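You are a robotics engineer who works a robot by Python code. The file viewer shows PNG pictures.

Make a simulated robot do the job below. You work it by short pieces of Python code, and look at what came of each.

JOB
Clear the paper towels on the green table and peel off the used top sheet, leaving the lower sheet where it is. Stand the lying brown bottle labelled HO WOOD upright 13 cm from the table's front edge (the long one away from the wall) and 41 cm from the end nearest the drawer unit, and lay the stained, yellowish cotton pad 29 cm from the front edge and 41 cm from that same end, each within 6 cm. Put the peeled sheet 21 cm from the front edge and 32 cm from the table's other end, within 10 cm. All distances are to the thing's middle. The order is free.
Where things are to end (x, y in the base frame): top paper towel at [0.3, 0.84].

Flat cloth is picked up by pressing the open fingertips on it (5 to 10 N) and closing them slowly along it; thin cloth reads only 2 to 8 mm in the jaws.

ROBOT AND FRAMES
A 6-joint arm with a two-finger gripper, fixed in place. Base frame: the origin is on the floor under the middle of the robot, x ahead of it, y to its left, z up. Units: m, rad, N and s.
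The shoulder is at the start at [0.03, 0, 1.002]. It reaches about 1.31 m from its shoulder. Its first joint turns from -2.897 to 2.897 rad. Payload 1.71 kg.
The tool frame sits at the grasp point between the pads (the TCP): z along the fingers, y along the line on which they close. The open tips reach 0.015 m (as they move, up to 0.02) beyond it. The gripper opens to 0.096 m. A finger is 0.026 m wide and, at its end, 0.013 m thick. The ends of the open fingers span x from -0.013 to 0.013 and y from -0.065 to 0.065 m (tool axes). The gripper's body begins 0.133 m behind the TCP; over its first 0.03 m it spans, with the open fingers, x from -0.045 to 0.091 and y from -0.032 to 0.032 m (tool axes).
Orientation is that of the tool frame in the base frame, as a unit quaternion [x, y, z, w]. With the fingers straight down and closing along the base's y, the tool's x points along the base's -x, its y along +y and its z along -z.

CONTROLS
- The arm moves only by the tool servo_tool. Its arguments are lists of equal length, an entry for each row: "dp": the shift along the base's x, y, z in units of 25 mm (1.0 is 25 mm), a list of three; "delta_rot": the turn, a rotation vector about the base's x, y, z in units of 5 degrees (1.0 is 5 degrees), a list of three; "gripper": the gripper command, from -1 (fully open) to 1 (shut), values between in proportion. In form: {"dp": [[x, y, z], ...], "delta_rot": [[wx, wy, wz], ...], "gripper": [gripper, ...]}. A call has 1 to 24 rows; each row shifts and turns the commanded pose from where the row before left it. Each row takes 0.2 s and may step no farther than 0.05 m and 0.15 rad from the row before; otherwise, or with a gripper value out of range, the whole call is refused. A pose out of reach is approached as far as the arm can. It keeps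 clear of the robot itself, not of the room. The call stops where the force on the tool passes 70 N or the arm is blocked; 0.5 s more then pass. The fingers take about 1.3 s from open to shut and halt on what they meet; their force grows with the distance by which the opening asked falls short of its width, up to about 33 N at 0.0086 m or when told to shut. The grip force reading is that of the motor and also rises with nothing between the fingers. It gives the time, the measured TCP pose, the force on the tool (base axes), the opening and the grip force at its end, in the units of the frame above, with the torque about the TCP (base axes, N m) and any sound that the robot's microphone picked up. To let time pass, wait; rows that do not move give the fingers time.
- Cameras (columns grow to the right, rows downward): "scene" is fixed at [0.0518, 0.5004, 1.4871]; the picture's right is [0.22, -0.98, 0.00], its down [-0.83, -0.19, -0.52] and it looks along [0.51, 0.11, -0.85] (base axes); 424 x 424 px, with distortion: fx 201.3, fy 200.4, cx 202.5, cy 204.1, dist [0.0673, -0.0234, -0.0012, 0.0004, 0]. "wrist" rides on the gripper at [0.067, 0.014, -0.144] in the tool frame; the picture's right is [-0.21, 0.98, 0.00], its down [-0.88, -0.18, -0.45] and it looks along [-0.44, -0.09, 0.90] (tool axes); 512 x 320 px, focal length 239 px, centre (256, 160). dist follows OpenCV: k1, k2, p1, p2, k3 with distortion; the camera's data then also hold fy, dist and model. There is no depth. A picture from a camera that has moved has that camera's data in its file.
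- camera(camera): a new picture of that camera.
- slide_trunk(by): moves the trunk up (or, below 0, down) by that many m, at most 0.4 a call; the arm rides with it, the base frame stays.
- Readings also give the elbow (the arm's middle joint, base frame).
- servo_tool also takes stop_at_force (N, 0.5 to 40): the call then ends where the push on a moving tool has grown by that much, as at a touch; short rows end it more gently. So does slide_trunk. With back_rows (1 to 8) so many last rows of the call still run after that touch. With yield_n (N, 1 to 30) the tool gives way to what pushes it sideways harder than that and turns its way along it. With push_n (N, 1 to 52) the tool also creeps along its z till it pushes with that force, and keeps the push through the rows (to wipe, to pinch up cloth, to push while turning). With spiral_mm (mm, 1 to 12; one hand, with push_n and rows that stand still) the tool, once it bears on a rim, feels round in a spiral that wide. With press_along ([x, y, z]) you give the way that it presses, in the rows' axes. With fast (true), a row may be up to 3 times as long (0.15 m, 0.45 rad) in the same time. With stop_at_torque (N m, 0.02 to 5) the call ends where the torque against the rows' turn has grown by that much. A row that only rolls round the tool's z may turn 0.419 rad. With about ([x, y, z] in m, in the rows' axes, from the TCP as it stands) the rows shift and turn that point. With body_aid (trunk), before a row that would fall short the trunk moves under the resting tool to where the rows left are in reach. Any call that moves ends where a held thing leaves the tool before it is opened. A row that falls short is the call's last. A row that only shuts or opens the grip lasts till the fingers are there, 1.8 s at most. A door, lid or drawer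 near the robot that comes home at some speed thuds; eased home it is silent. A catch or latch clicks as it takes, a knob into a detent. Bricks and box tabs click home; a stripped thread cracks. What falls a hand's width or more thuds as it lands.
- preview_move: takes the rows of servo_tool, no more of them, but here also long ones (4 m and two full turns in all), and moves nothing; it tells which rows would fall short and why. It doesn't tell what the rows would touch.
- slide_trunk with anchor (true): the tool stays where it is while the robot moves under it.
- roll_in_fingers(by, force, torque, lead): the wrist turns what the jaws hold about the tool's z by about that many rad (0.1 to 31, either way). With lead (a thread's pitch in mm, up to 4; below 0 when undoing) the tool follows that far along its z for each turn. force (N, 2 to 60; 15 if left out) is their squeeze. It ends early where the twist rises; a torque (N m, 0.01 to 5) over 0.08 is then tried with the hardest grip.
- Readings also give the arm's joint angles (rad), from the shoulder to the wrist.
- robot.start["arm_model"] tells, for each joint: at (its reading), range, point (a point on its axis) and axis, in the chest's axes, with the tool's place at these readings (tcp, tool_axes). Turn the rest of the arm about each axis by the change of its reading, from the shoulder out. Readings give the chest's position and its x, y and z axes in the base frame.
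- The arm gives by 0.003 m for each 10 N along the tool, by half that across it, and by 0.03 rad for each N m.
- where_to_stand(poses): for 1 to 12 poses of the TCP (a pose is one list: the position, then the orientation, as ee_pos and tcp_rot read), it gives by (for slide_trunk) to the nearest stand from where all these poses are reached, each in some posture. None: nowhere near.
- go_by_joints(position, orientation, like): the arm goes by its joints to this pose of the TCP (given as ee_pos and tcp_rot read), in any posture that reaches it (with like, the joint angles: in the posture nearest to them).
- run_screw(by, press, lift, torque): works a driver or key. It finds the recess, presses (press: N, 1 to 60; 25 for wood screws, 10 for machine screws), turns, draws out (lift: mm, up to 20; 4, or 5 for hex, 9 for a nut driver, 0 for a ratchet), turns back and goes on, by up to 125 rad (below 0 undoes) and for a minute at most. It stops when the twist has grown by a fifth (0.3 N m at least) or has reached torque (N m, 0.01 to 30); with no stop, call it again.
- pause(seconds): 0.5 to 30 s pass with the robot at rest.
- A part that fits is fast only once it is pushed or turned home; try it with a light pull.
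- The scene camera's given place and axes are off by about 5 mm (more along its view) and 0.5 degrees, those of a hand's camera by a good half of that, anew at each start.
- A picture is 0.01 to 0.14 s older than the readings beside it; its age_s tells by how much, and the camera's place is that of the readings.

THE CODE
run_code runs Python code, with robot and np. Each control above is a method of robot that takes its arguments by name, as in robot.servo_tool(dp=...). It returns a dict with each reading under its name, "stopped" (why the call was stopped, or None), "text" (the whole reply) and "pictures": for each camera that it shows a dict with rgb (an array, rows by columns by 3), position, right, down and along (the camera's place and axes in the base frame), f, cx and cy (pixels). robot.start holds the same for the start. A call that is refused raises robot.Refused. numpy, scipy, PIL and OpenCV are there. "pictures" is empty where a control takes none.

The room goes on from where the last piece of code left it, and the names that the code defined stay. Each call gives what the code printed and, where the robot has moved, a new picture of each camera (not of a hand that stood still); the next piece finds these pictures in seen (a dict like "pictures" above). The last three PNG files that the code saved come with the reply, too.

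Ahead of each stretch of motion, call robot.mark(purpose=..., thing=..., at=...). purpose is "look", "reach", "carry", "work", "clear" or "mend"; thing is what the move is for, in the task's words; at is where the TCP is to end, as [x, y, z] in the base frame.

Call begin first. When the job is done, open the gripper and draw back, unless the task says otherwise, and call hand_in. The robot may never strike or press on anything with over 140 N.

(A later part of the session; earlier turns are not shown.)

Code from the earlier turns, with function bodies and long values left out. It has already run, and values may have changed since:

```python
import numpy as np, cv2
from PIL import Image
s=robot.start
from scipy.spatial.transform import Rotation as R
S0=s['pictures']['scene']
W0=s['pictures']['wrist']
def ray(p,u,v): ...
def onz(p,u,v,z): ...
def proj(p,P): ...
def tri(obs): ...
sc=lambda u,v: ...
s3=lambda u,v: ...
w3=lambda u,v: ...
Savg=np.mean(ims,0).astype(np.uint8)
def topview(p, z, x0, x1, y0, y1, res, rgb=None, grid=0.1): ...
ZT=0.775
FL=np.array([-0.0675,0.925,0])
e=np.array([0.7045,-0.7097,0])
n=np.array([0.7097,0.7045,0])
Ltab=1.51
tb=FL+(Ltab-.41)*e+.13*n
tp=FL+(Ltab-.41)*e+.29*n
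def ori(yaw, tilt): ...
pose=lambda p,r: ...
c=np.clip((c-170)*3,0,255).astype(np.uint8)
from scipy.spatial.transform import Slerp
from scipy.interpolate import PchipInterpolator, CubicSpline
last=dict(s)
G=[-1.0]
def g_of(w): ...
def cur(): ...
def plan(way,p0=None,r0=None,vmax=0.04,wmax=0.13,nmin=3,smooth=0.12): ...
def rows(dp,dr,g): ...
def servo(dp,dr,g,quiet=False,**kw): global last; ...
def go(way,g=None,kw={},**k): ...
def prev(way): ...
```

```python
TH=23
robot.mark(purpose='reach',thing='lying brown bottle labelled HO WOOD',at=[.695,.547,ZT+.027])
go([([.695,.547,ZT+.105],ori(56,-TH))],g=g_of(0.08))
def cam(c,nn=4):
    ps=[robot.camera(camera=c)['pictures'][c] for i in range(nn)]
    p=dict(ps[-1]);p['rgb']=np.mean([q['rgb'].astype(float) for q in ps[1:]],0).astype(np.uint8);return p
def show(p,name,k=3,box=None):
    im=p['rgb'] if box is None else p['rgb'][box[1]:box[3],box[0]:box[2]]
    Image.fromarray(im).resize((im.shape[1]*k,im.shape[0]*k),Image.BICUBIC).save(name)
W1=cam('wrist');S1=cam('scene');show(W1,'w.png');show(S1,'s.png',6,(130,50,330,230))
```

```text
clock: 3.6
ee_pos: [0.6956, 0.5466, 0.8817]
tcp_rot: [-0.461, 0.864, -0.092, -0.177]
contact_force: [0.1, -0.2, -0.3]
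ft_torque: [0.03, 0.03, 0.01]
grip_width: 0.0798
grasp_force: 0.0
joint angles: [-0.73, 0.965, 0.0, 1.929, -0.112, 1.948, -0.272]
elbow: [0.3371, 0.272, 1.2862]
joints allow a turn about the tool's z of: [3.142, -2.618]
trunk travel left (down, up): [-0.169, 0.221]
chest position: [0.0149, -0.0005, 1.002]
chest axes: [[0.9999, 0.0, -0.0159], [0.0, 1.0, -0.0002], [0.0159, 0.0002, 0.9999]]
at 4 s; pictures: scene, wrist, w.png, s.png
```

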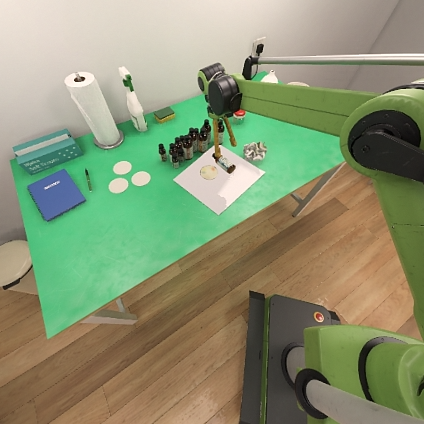

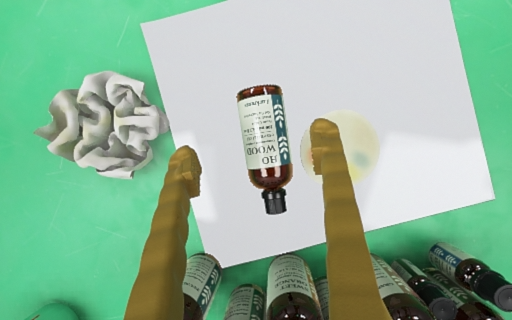

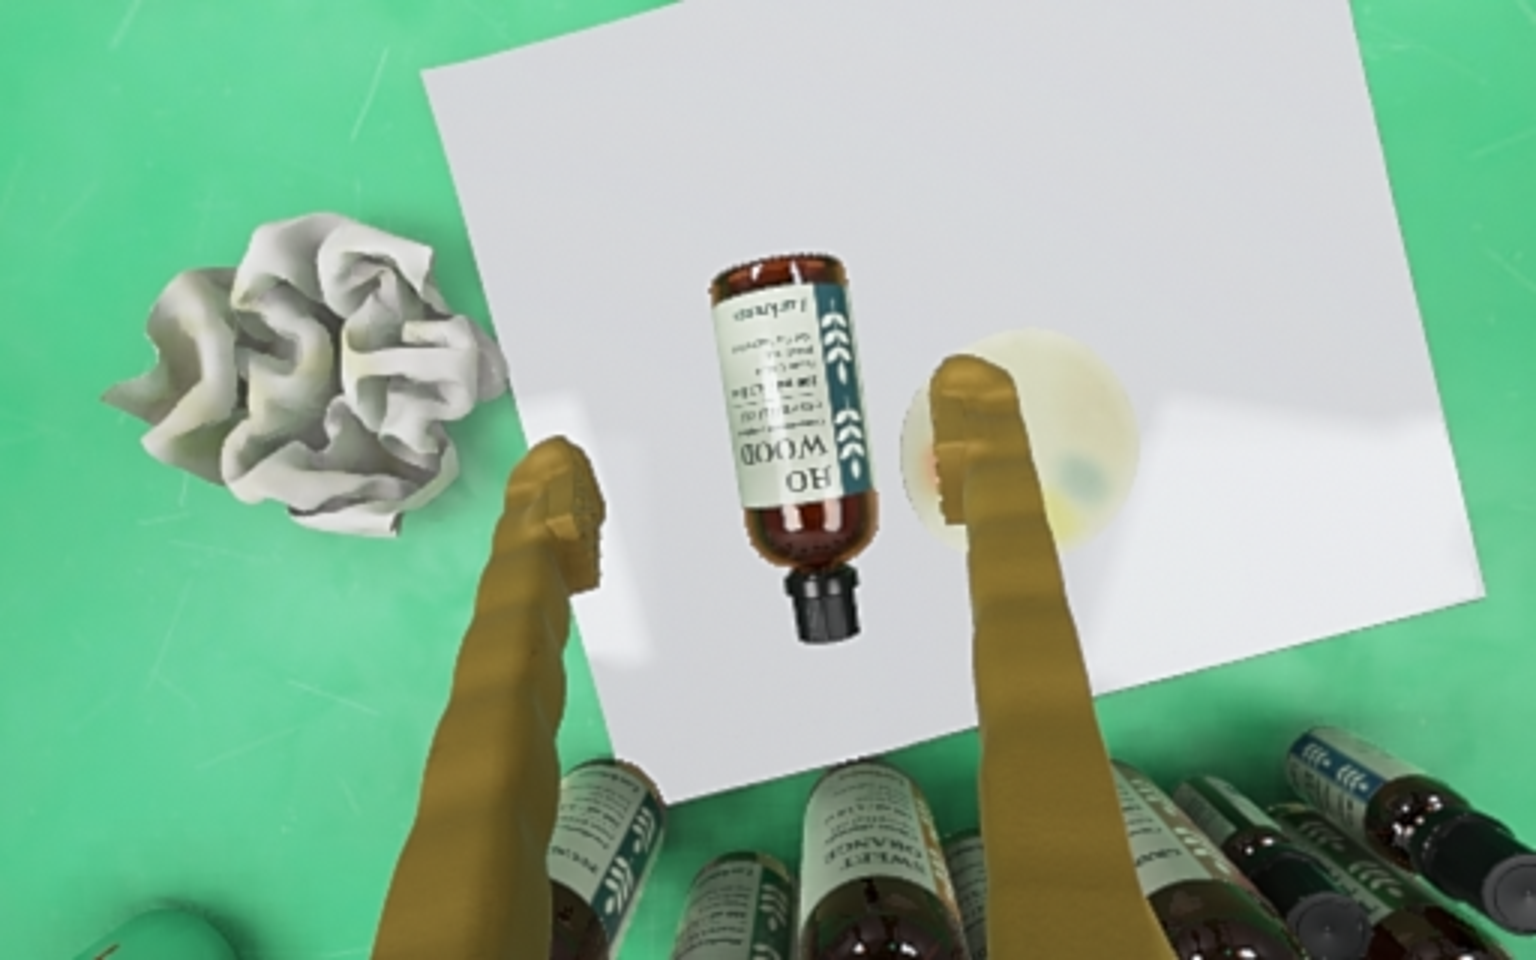

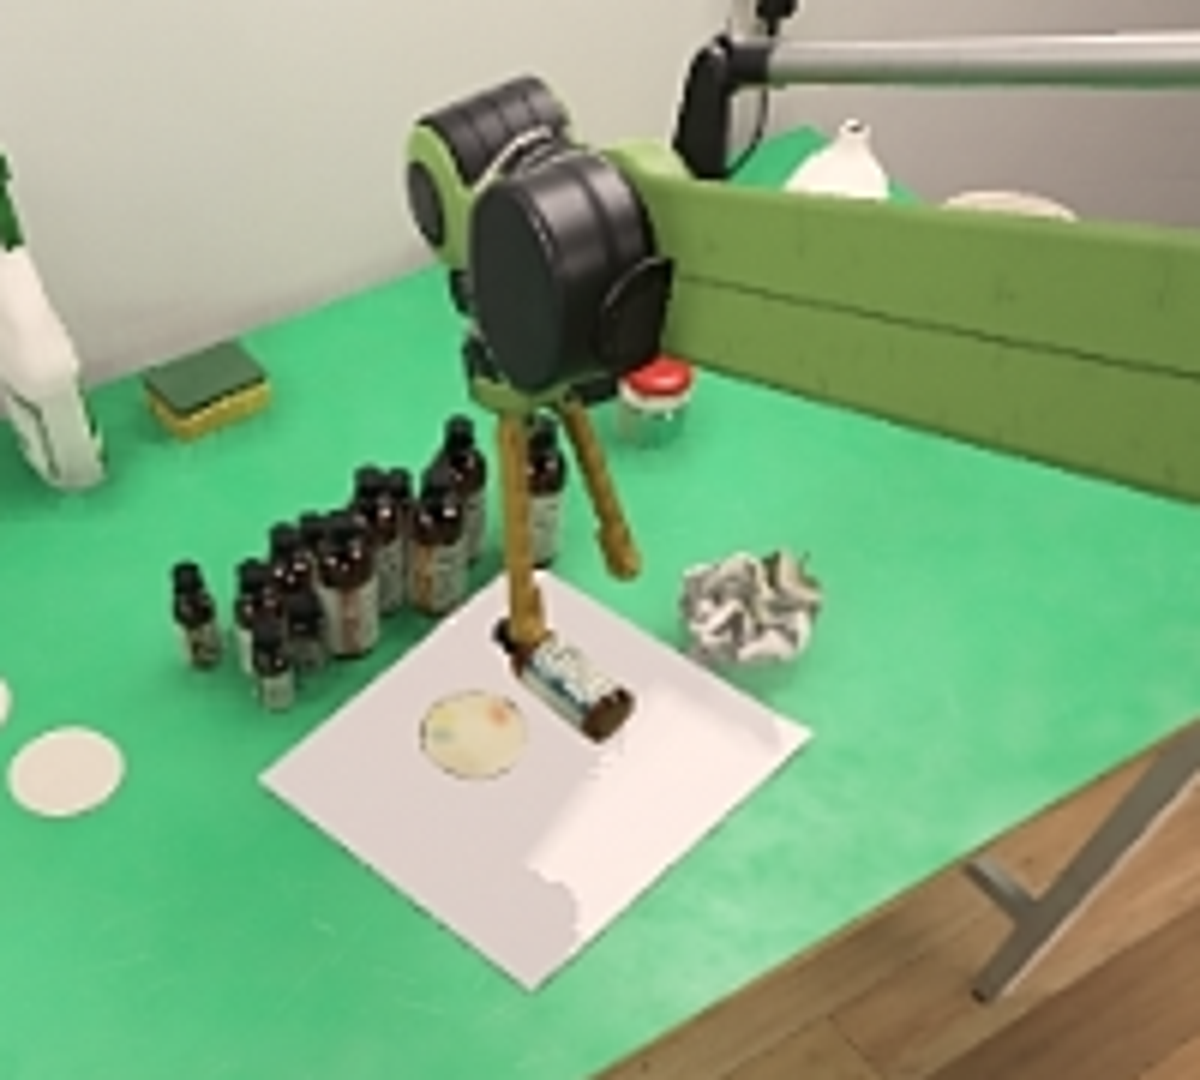

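```python
p3=lambda p,u,v:(p,u/3-.5,v/3-.5)
print('FR',tri([p3(W1,421,71),w3(948,730)]),tri([p3(W1,421,71),sc(1003,497)]))
print('BL',tri([p3(W1,1486,596),sc(263,558)]))
print('pad',tri([p3(W1,1020,443),w3(1340,597)]),tri([p3(W1,1020,443),sc(550,498)]))
print('blue',tri([p3(W1,1082,476),w3(1384,583)]),tri([p3(W1,1082,476),sc(510,497)]))
for z in (.77,.775,.78):
    r=.022
    A=[onz(*p3(W1,*uv),z+r) for uv in [(711,300),(848,283),(744,508),(876,490),(779,262),(829,641)]]
    print(z,np.array(A),'dia',np.linalg.norm(A[0]-A[1]),np.linalg.norm(A[2]-A[3]),'len',np.linalg.norm(A[5]-A[4]))
    d=(A[2]+A[3]-A[0]-A[1]);d2=A[5]-A[4];print(np.degrees(np.arctan2(d[1],d[0])),np.degrees(np.arctan2(d2[1],d2[0])))
    print('sheet diag',np.linalg.norm(onz(*p3(W1,421,71),z)-onz(*p3(W1,1486,596),z)),np.linalg.norm(onz(*sc(1003,497),z)-onz(*sc(263,558),z)))
print('tcp px',proj(W1,last['ee_pos'])*3+1.5)
Image.fromarray(topview(W1,0.797,0.6,0.85,0.42,0.7,0.00025,None,0.02)).save('top3.png')
show(W1,'w.png',10,(165,235,265,320))
```

```text
FR (array([0.6932, 0.3539, 0.7836]), [0.0002989465782732391, 0.0002989465782731558]) (array([0.6924, 0.3602, 0.7907]), [0.0005385397045690094, 0.0005385397045691343])
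BL (array([0.5619, 0.7486, 0.7854]), [0.0036192625431483113, 0.0036192625431481504])
pad (array([0.6344, 0.6007, 0.7822]), [0.0006052419109587866, 0.000605241910958828]) (array([0.6363, 0.6025, 0.7905]), [0.0038928767525440305, 0.0038928767525441706])
blue (array([0.6275, 0.6237, 0.784 ]), [0.0008242603003604124, 0.0008242603003603027]) (array([0.6299, 0.6243, 0.7926]), [0.0036884007490225043, 0.0036884007490225416])
0.77 [[0.6768 0.4891 0.792 ]
 [0.6398 0.5186 0.792 ]
 [0.7194 0.5483 0.792 ]
 [0.6822 0.5759 0.792 ]
 [0.6513 0.4968 0.792 ]
 [0.7311 0.6026 0.792 ]] dia 0.047300539420996324 0.0463418451764033 len 0.1325503828331789
53.835626476395056 52.98906208728335
sheet diag 0.43493053866866793 0.4235217249469847
0.775 [[0.6768 0.4903 0.797 ]
 [0.6406 0.5192 0.797 ]
 [0.7187 0.5483 0.797 ]
 [0.6822 0.5753 0.797 ]
 [0.6519 0.4979 0.797 ]
 [0.7301 0.6016 0.797 ]] dia 0.04635072939246225 0.04541128603631478 len 0.12988872855942027
53.83562647639497 52.989062087283315
sheet diag 0.426905989984744 0.4205687077600723
0.78 [[0.6769 0.4915 0.802 ]
 [0.6414 0.5199 0.802 ]
 [0.7179 0.5483 0.802 ]
 [0.6822 0.5748 0.802 ]
 [0.6525 0.4989 0.802 ]
 [0.7291 0.6005 0.802 ]] dia 0.04540091936392822 0.044480726896226355 len 0.12722707428566163
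53.83562647639516 52.98906208728332
sheet diag 0.4188814413008204 0.41761569057315984
tcp px [[769.0199 469.7194]]
at 4 s; pictures: top3.png, w.png
```

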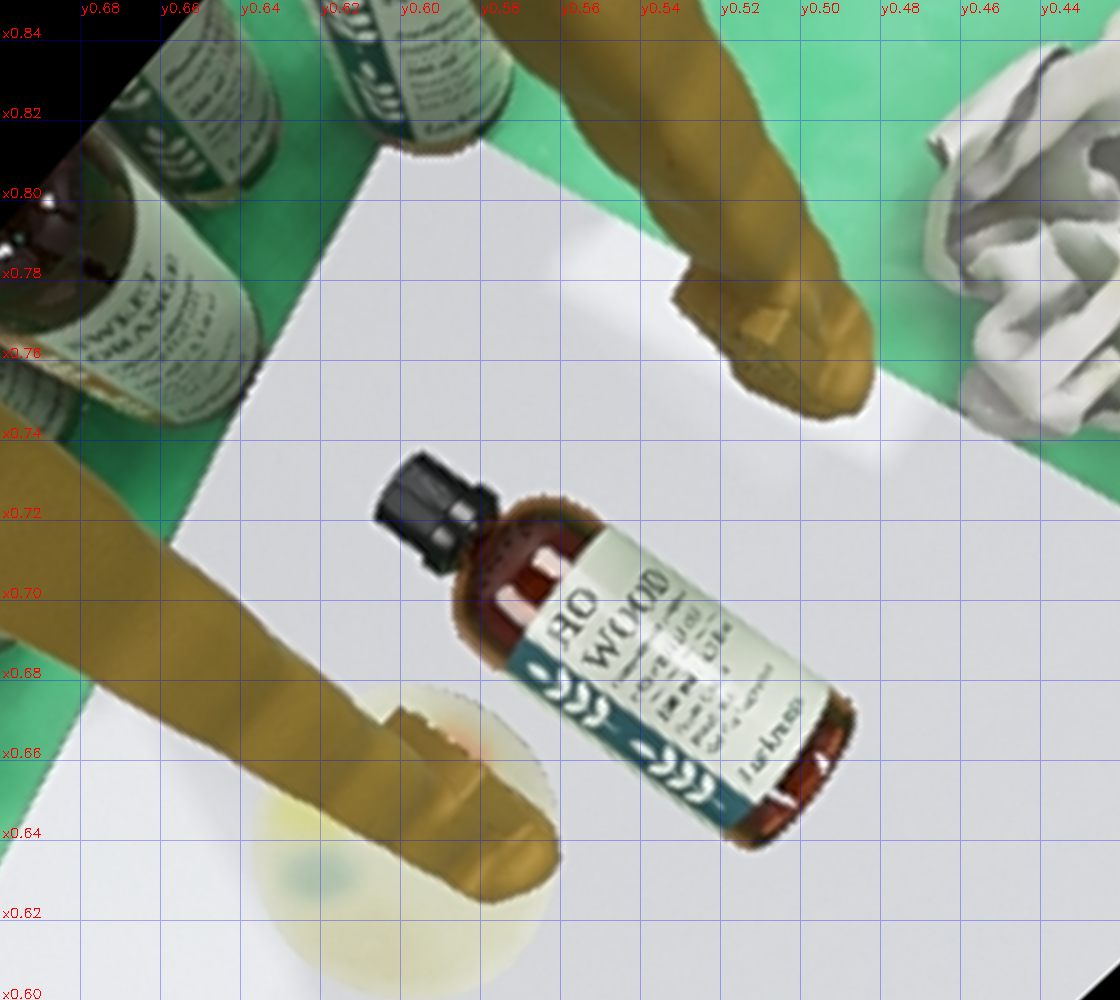

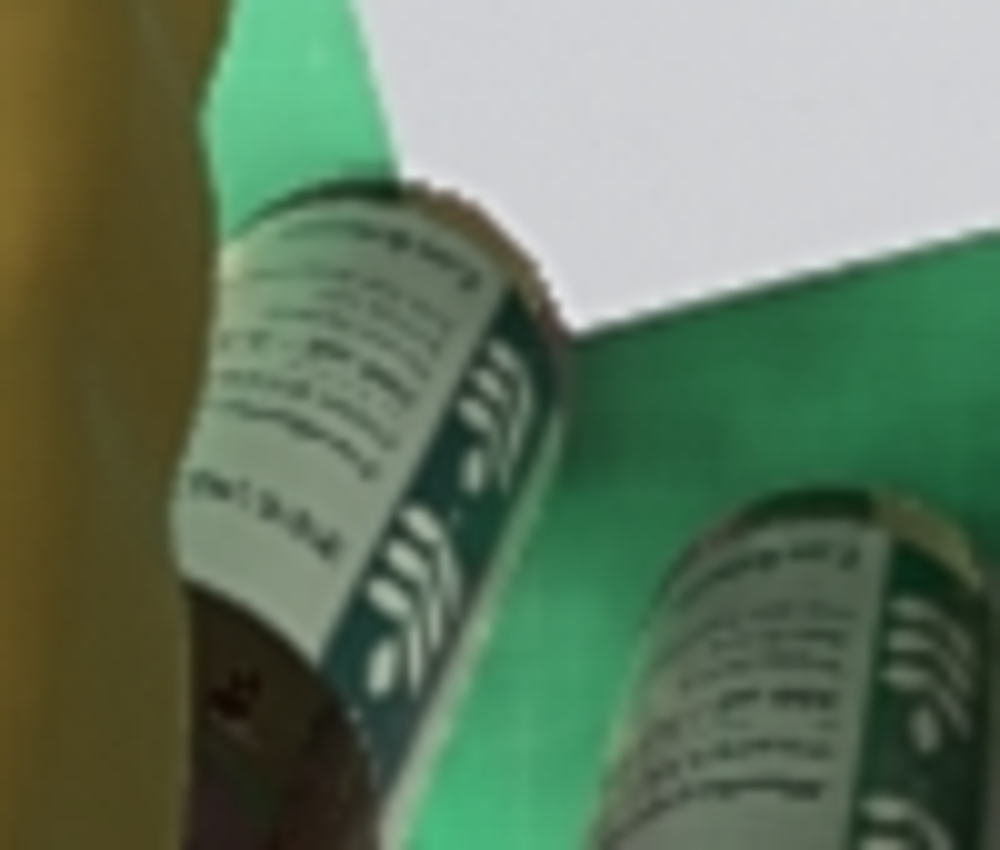

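```python
ZT=0.780
gb=np.array([.6855,.542,.808]);YB=53.5
robot.mark(purpose='reach',thing='lying brown bottle labelled HO WOOD',at=gb.tolist())
go([(gb,ori(YB,-TH))],g=g_of(0.068),vmax=0.018)
W2=cam('wrist');show(W2,'w0.png',2)
if abs(last['contact_force'][2])<3:
    servo(np.zeros((4,3)),np.zeros((4,3)),[g_of(.056),g_of(.046),g_of(.036),1])
W3=cam('wrist');show(W3,'w.png')
```

```text
clock: 5.3
ee_pos: [0.684, 0.5422, 0.8088]
tcp_rot: [-0.439, 0.876, -0.092, -0.178]
contact_force: [-0.2, -0.8, 0.7]
ft_torque: [-0.02, -0.01, -0.04]
grip_width: 0.068
grasp_force: 0.0
joint angles: [-0.73, 1.019, 0.0, 2.049, -0.099, 1.953, -0.216]
elbow: [0.3453, 0.2837, 1.2619]
joints allow a turn about the tool's z of: [3.142, -2.618]
trunk travel left (down, up): [-0.169, 0.221]
chest position: [0.0147, -0.0005, 1.002]
chest axes: [[0.9999, 0.0, -0.0157], [0.0, 1.0, -0.0001], [0.0157, 0.0001, 0.9999]]
clock: 7.1
ee_pos: [0.6837, 0.5417, 0.8086]
tcp_rot: [-0.438, 0.876, -0.091, -0.179]
contact_force: [0.8, 0.8, 0.7]
mean force: [0.03, 0.09, -0.03]
ft_torque: [0.02, 0.01, 0.01]
grip_width: 0.0436
grasp_force: 31.8
joint angles: [-0.73, 1.018, 0.0, 2.051, -0.098, 1.953, -0.216]
elbow: [0.3471, 0.2839, 1.2652]
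joints allow a turn about the tool's z of: [3.142, -2.618]
trunk travel left (down, up): [-0.169, 0.221]
chest position: [0.0148, -0.0005, 1.002]
chest axes: [[0.9999, 0.0, -0.0158], [0.0, 1.0, -0.0001], [0.0158, 0.0001, 0.9999]]
at 7 s; pictures: scene, wrist, w0.png, w.png
```

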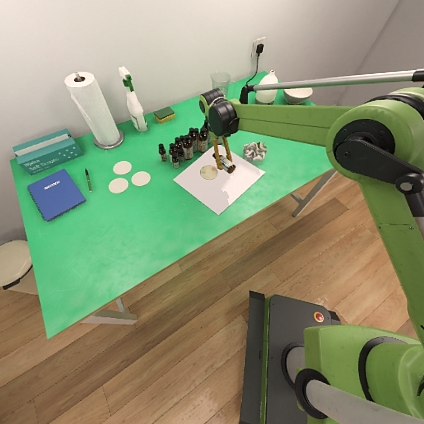

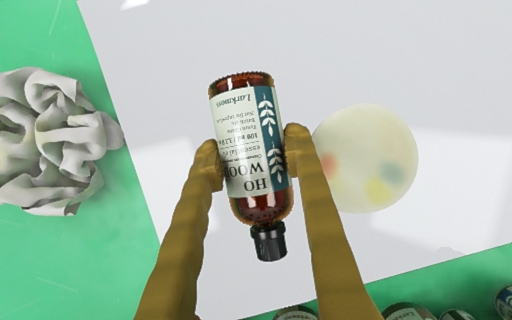

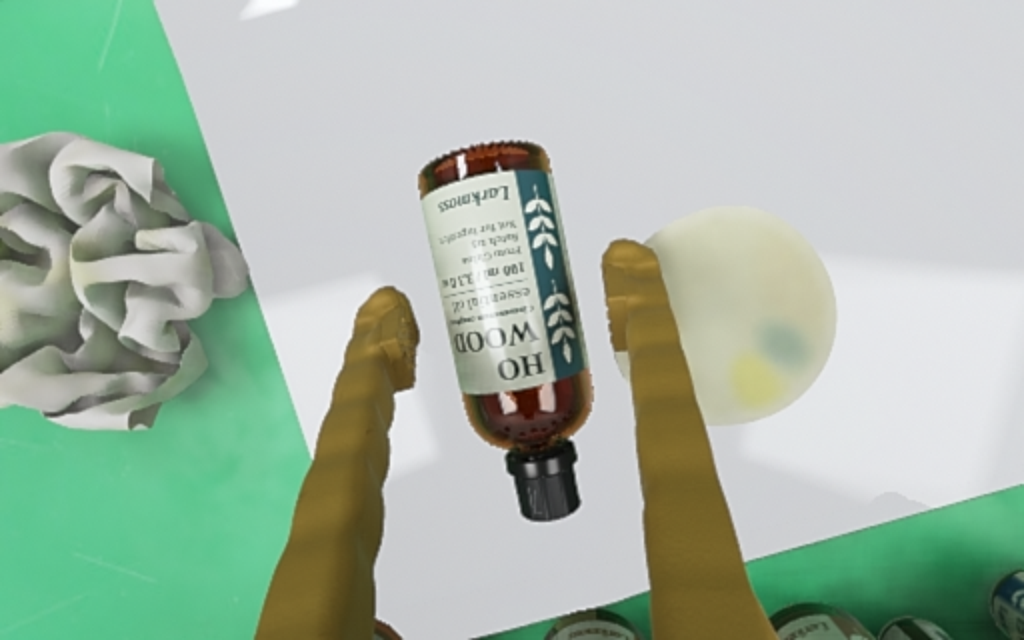

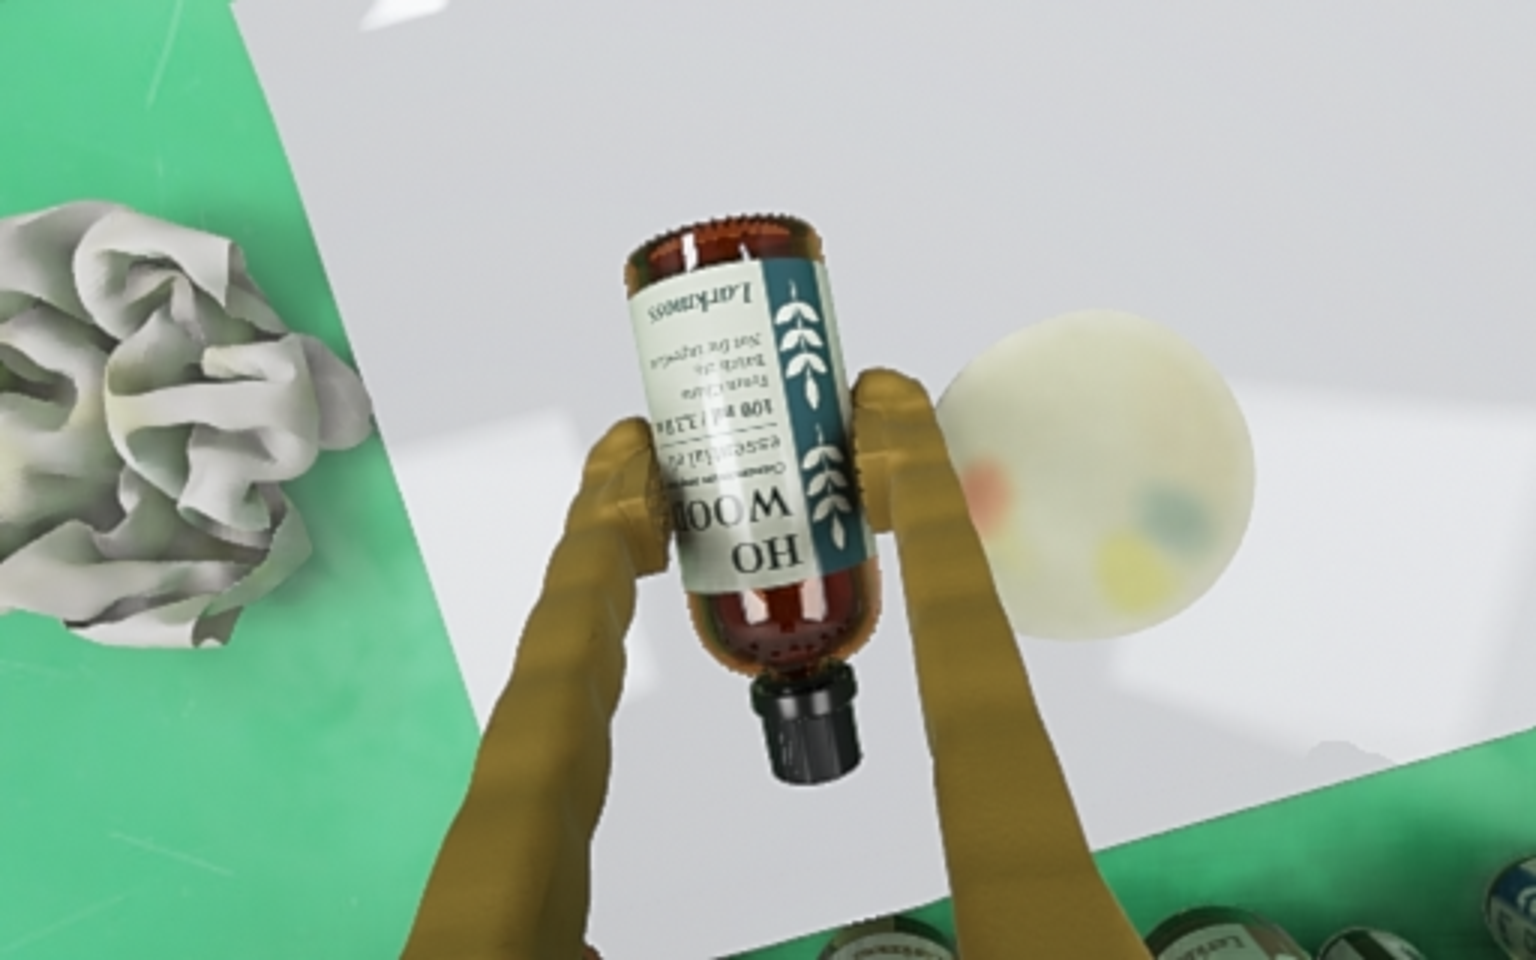

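```python
FL=np.array([-0.072,0.920,0]);Ltab=1.5
tb=FL+(Ltab-.41)*e+.13*n; tp=FL+(Ltab-.41)*e+.29*n
pg,rg=cur()
a_tool=rg.inv().apply([np.cos(np.radians(YB)),np.sin(np.radians(YB)),0]);print(a_tool,np.degrees(np.arcsin(a_tool[2])))
print('base',onz(*p3(W3,720,240),.805),(onz(*p3(W3,720,240),.805)-pg)@rg.apply(a_tool))
rp=ori(35,90-TH)
print(rp.apply(a_tool),tb,tp)
robot.mark(purpose='carry',thing='brown bottle labelled HO WOOD',at=[tb[0],tb[1],ZT+.052])
go([([.682,.535,ZT+.085],ori(YB,-TH+6)),([.69,.46,ZT+.15],ori(49,8)),([.73,.33,ZT+.15],ori(41,45)),([tb[0]-.006,tb[1]+.008,ZT+.105],rp),([tb[0],tb[1],ZT+.068],rp)],g=1,vmax=0.03,wmax=0.12)
W4=cam('wrist');show(W4,'w.png');S4=cam('scene');show(S4,'s.png',6,(160,80,360,260))
```

```text
[-0.9193  0.0059 -0.3935] -23.173265801287016
base [0.6543 0.4993 0.805 ] -0.051564481315007474
[-0.0059  0.0031  1.    ] [0.7882 0.238  0.    ] [0.9017 0.3507 0.    ]
clock: 11.2
ee_pos: [0.7896, 0.2389, 0.8489]
tcp_rot: [-0.25, 0.795, 0.162, 0.529]
contact_force: [-0.2, -0.1, -1.4]
ft_torque: [0.0, 0.05, -0.01]
grip_width: 0.0436
grasp_force: 31.7
joint angles: [-0.19, 0.679, 0.0, 2.81, 0.775, 0.555, -0.874]
elbow: [0.3364, 0.0619, 1.3924]
joints allow a turn about the tool's z of: [3.84, -2.094]
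trunk travel left (down, up): [-0.169, 0.221]
chest position: [0.0148, -0.0006, 1.002]
chest axes: [[0.9999, 0.0, -0.0157], [0.0, 1.0, -0.0001], [0.0157, 0.0001, 0.9999]]
at 11 s; pictures: scene, wrist, w.png, s.png
```

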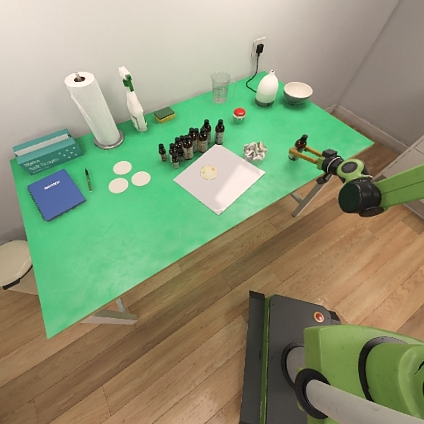

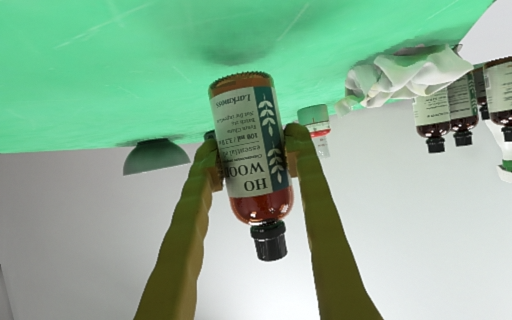

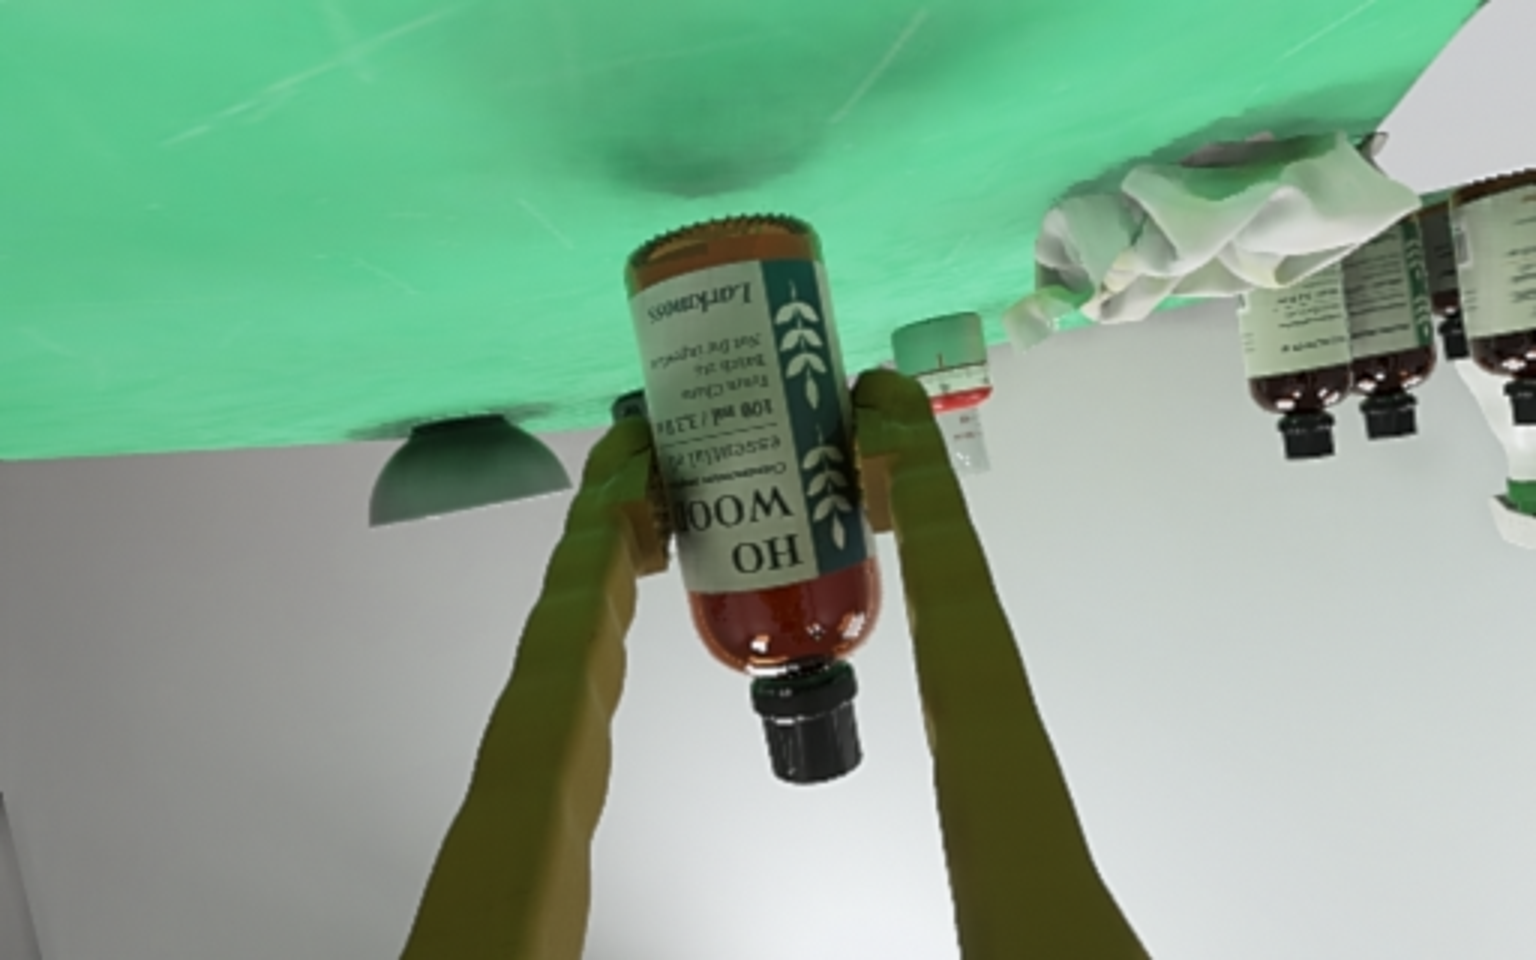

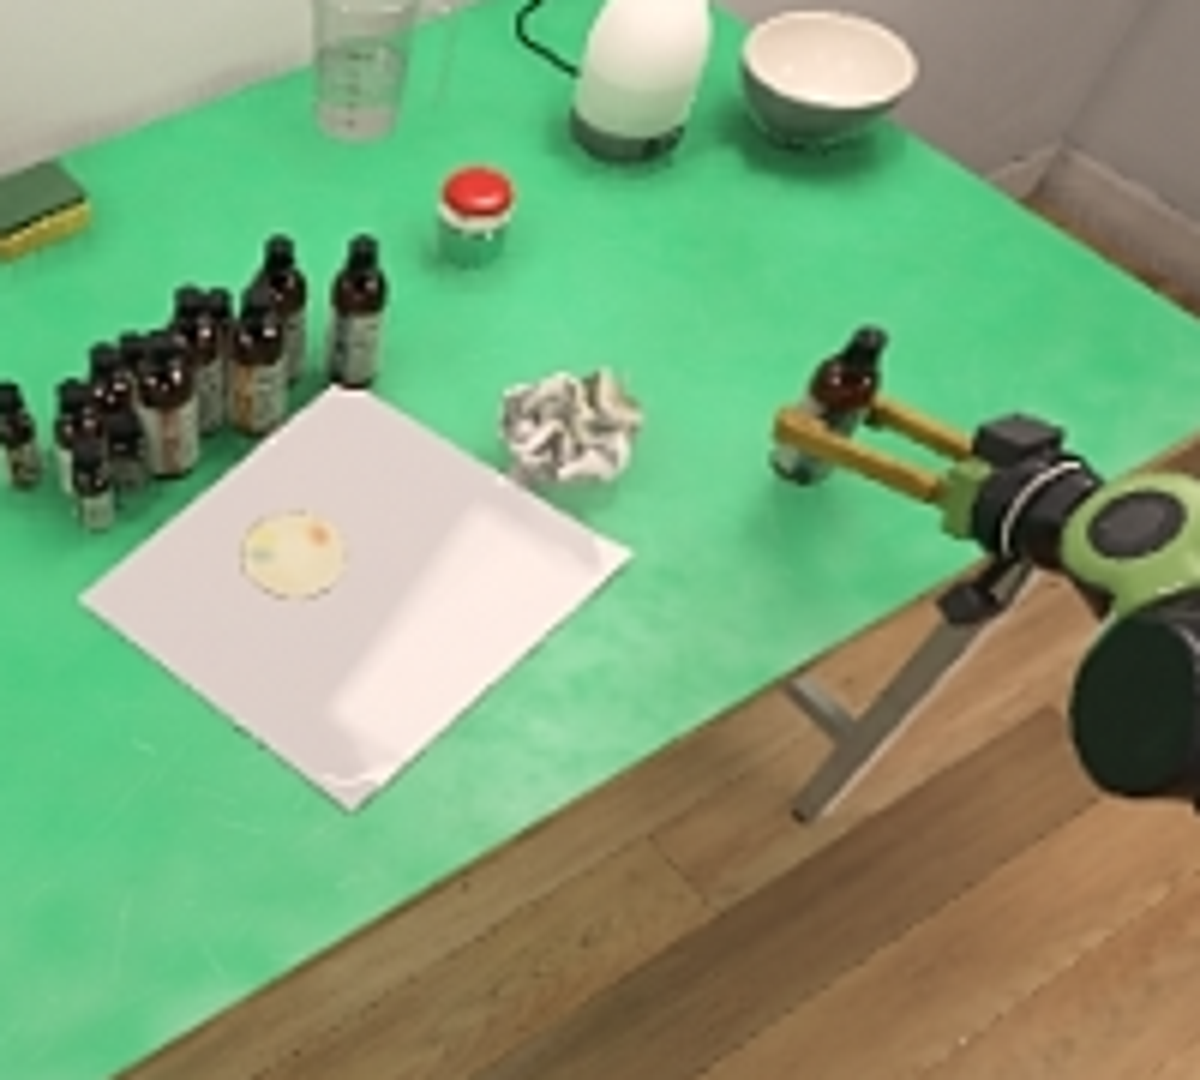

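```python
FRc=onz(S4,374,142.7,ZT);print('FR corner',FRc,(FRc-np.array([-.0645,.9257,0]))@e)
p,r=cur();print('axis',r.apply(a_tool),'from end',(FRc-p)@e,'from front',(p-FRc)@n)
servo(np.array([[0,0,-.004]]*2+[[0,0,-.002]]*10),np.zeros((12,3)),1,stop_at_force=3)
```

```text
FR corner [ 0.9921 -0.134   0.78  ] 1.4964267168079879
axis [-0.012   0.0073  0.9999] from end 0.407291306807988 from front 0.1190016223627645
clock: 13.2
ee_pos: [0.7881, 0.238, 0.8319]
tcp_rot: [-0.251, 0.795, 0.163, 0.528]
contact_force: [0.2, 0.9, 2.0]
ft_torque: [0.09, -0.01, 0.01]
grip_width: 0.0436
grasp_force: 31.3
joint angles: [-0.19, 0.716, 0.0, 2.843, 0.778, 0.555, -0.876]
elbow: [0.3521, 0.0629, 1.3786]
joints allow a turn about the tool's z of: [3.84, -2.094]
trunk travel left (down, up): [-0.169, 0.221]
chest position: [0.0148, -0.0006, 1.002]
chest axes: [[0.9999, 0.0, -0.0157], [0.0, 1.0, 0.0], [0.0157, 0.0, 0.9999]]
stopped in row 8: the force on the tool changed by as much as was asked; the commanded pose now lies on the row's line, as far along as the tool got
at 13 s; pictures: scene, wrist
```

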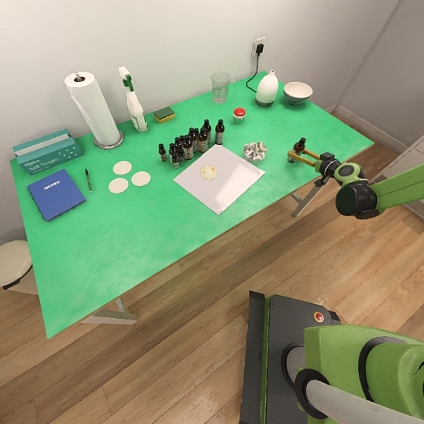

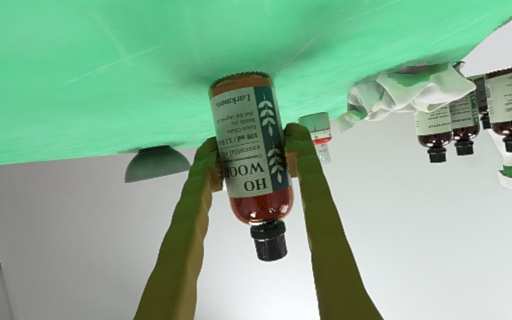

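```python
pts=[(1100,310),(1255,470),(1085,640),(1200,350),(1200,595),(990,345),(940,400)]
def circ(P):
    A=np.c_[2*P[:,:2],np.ones(len(P))];x=np.linalg.lstsq(A,(P[:,:2]**2).sum(1),rcond=None)[0];return x[:2],np.sqrt(x[2]+x[:2]@x[:2])
for z in (.782,.785): print(circ(np.array([onz(*p3(W3,*uv),z) for uv in pts])))
print(tri([p3(W1,1082,476),p3(W3,1177,515)]))
pad=np.array([.634,.6005])
p,r=cur();tz=r.apply([0,0,1])
way=[(p-.065*tz+[0,0,.01],r),([.68,.25,ZT+.14],ori(36,52)),([.645,.45,ZT+.14],ori(41,18)),([pad[0],pad[1]-.01,ZT+.085],ori(43,0)),([pad[0],pad[1],ZT+.05],ori(43,0))]
prev(way)
```

```text
(array([0.6349, 0.601 ]), np.float64(0.04097555956514563))
(array([0.6354, 0.6001]), np.float64(0.04031109103165838))
(array([0.6278, 0.6224, 0.7856]), [0.0005105967191962751, 0.0005105967191961788])
every row is in reach
at 13 s; pictures: scene, wrist
```

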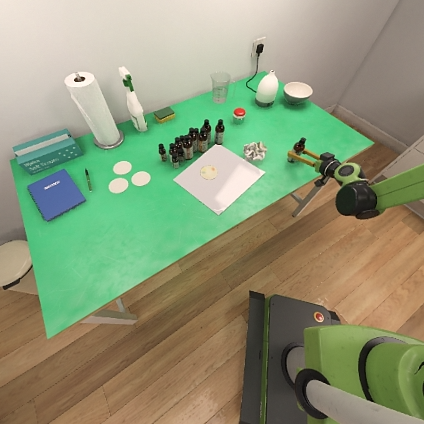

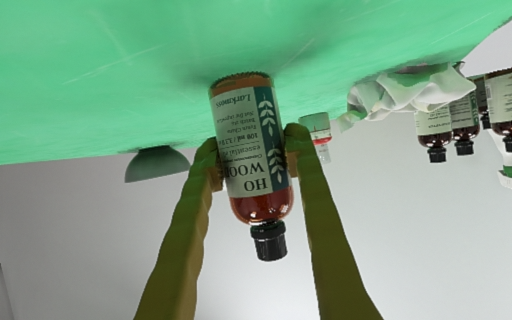

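```python
pad=np.array([.635,.600])
robot.mark(purpose='clear',thing='brown bottle labelled HO WOOD',at=way[0][0].tolist())
servo(np.zeros((2,3)),np.zeros((2,3)),[g_of(.048),g_of(.075)])
way[-1]=([pad[0],pad[1],ZT+.042],ori(43,0))
dp,dr=plan(way,vmax=0.035)
k=int(np.argmax(np.linalg.norm(np.cumsum(dp,0),axis=1)>.10))+1
print(len(dp),k)
gs=[g_of(.075)]*k+[g_of(.042)]*(len(dp)-k)
robot.mark(purpose='reach',thing='stained yellowish cotton pad',at=[pad[0],pad[1],ZT+.024])
servo(dp,dr,gs)
W5=cam('wrist');show(W5,'w.png');S5=cam('scene');show(S5,'s.png',6,(140,80,340,260))
```

```text
clock: 14.8
ee_pos: [0.7881, 0.2383, 0.832]
tcp_rot: [-0.25, 0.795, 0.163, 0.528]
contact_force: [1.1, 0.0, 0.2]
mean force: [0.25, 0.07, 0.27]
ft_torque: [0.01, 0.02, -0.02]
grip_width: 0.0749
grasp_force: 0.1
joint angles: [-0.19, 0.716, 0.0, 2.841, 0.777, 0.555, -0.873]
elbow: [0.3506, 0.0611, 1.382]
joints allow a turn about the tool's z of: [3.84, -2.094]
trunk travel left (down, up): [-0.169, 0.221]
chest position: [0.0148, -0.0006, 1.002]
chest axes: [[0.9999, 0.0, -0.0157], [0.0, 1.0, 0.0], [0.0157, 0.0, 0.9999]]
18 4
clock: 18.8
ee_pos: [0.6367, 0.6006, 0.8207]
tcp_rot: [-0.368, 0.93, 0.001, 0.0]
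contact_force: [-0.4, 0.4, -0.2]
ft_torque: [0.01, 0.01, -0.01]
grip_width: 0.0416
grasp_force: 0.1
joint angles: [-0.794, 0.813, 0.0, 2.176, -0.01, 1.559, 0.044]
elbow: [0.2873, 0.2606, 1.3459]
joints allow a turn about the tool's z of: [2.967, -2.967]
trunk travel left (down, up): [-0.169, 0.221]
chest position: [0.0147, -0.0007, 1.002]
chest axes: [[0.9999, 0.0, -0.0156], [0.0, 1.0, 0.0], [0.0156, 0.0, 0.9999]]
at 19 s; pictures: scene, wrist, w.png, s.png
```

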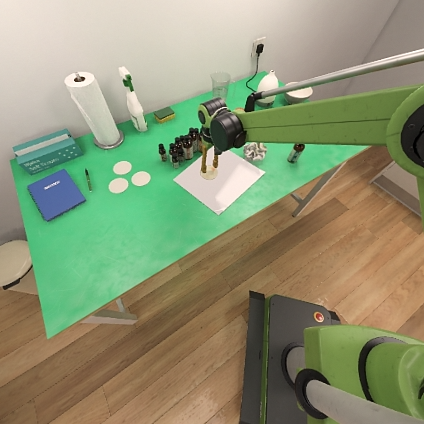

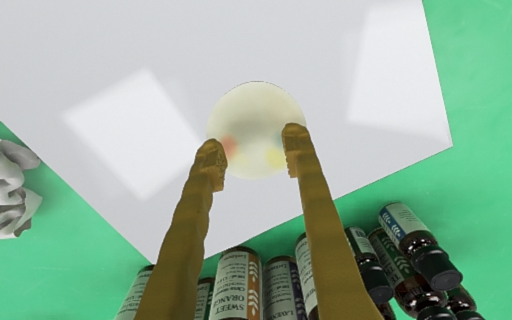

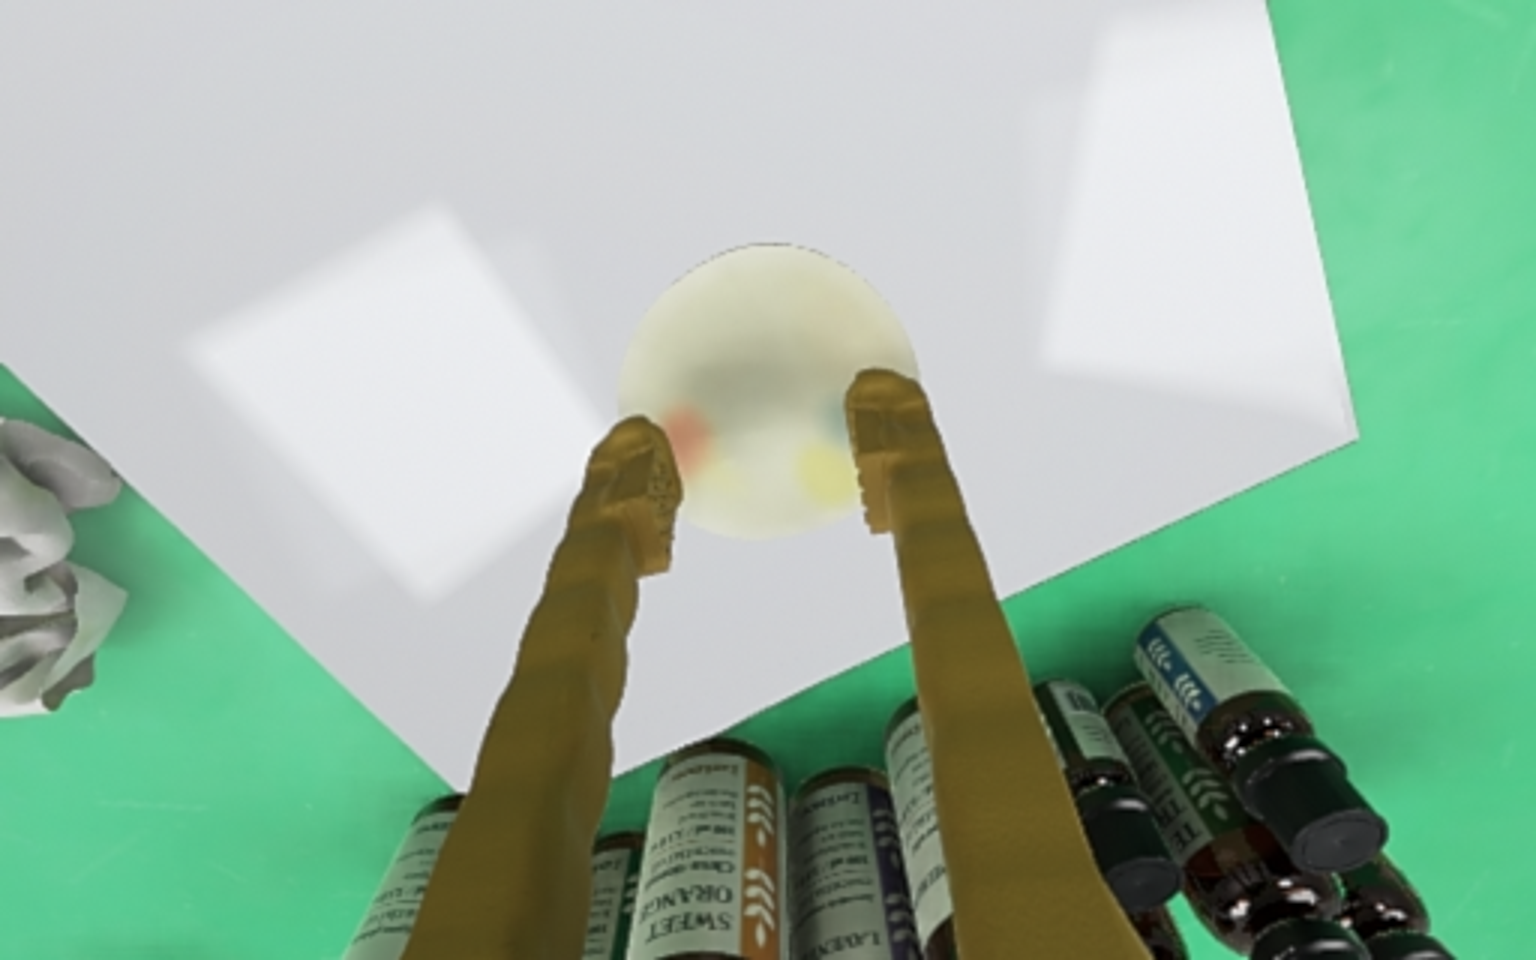

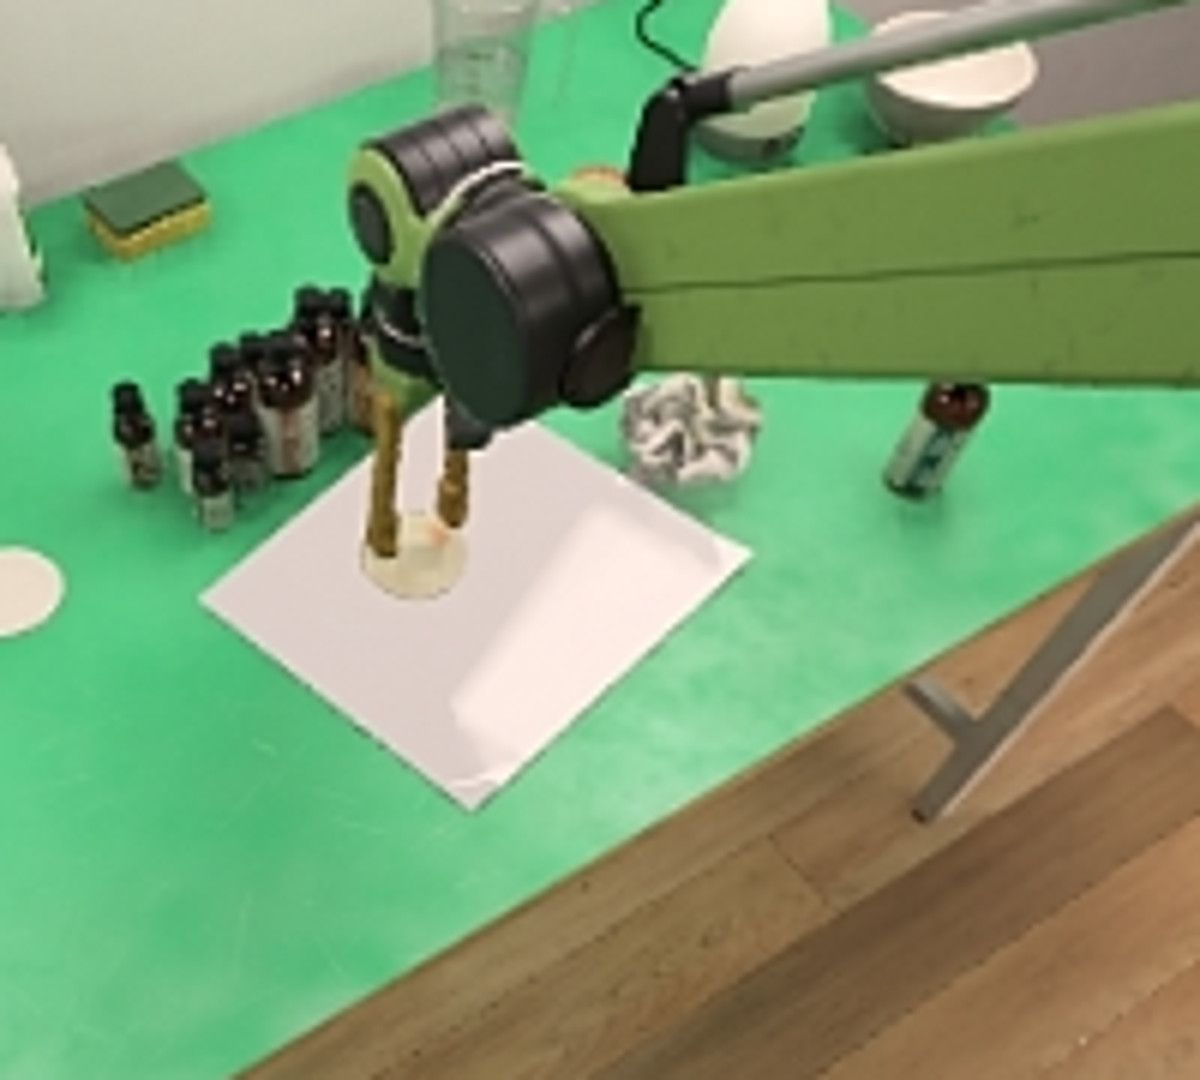

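```python
print(circ(np.array([onz(*p3(W5,*uv),.785) for uv in [(770,243),(618,395),(770,540),(917,370),(665,288),(875,288)]])))
servo(np.array([[-.0005,0,-.004]]*3+[[0,0,-.0015]]*10),np.zeros((13,3)),G[0],stop_at_force=3.5)
W6=cam('wrist');show(W6,'w.png',6,(150,60,370,220))
```

```text
(array([0.637 , 0.6012]), np.float64(0.041060570161504266))
clock: 21.3
ee_pos: [0.6345, 0.6011, 0.8025]
tcp_rot: [-0.368, 0.93, 0.001, 0.0]
contact_force: [0.0, -0.1, 2.1]
ft_torque: [-0.01, -0.03, 0.02]
grip_width: 0.0416
grasp_force: 0.0
joint angles: [-0.796, 0.833, 0.0, 2.208, -0.01, 1.559, 0.044]
elbow: [0.2885, 0.2663, 1.3361]
joints allow a turn about the tool's z of: [2.967, -2.967]
trunk travel left (down, up): [-0.169, 0.221]
chest position: [0.0147, -0.0006, 1.002]
chest axes: [[0.9999, 0.0, -0.0156], [0.0, 1.0, 0.0], [0.0156, 0.0, 0.9999]]
stopped in row 10: the force on the tool changed by as much as was asked; the commanded pose now lies on the row's line, as far along as the tool got
at 21 s; pictures: scene, wrist, w.png
```

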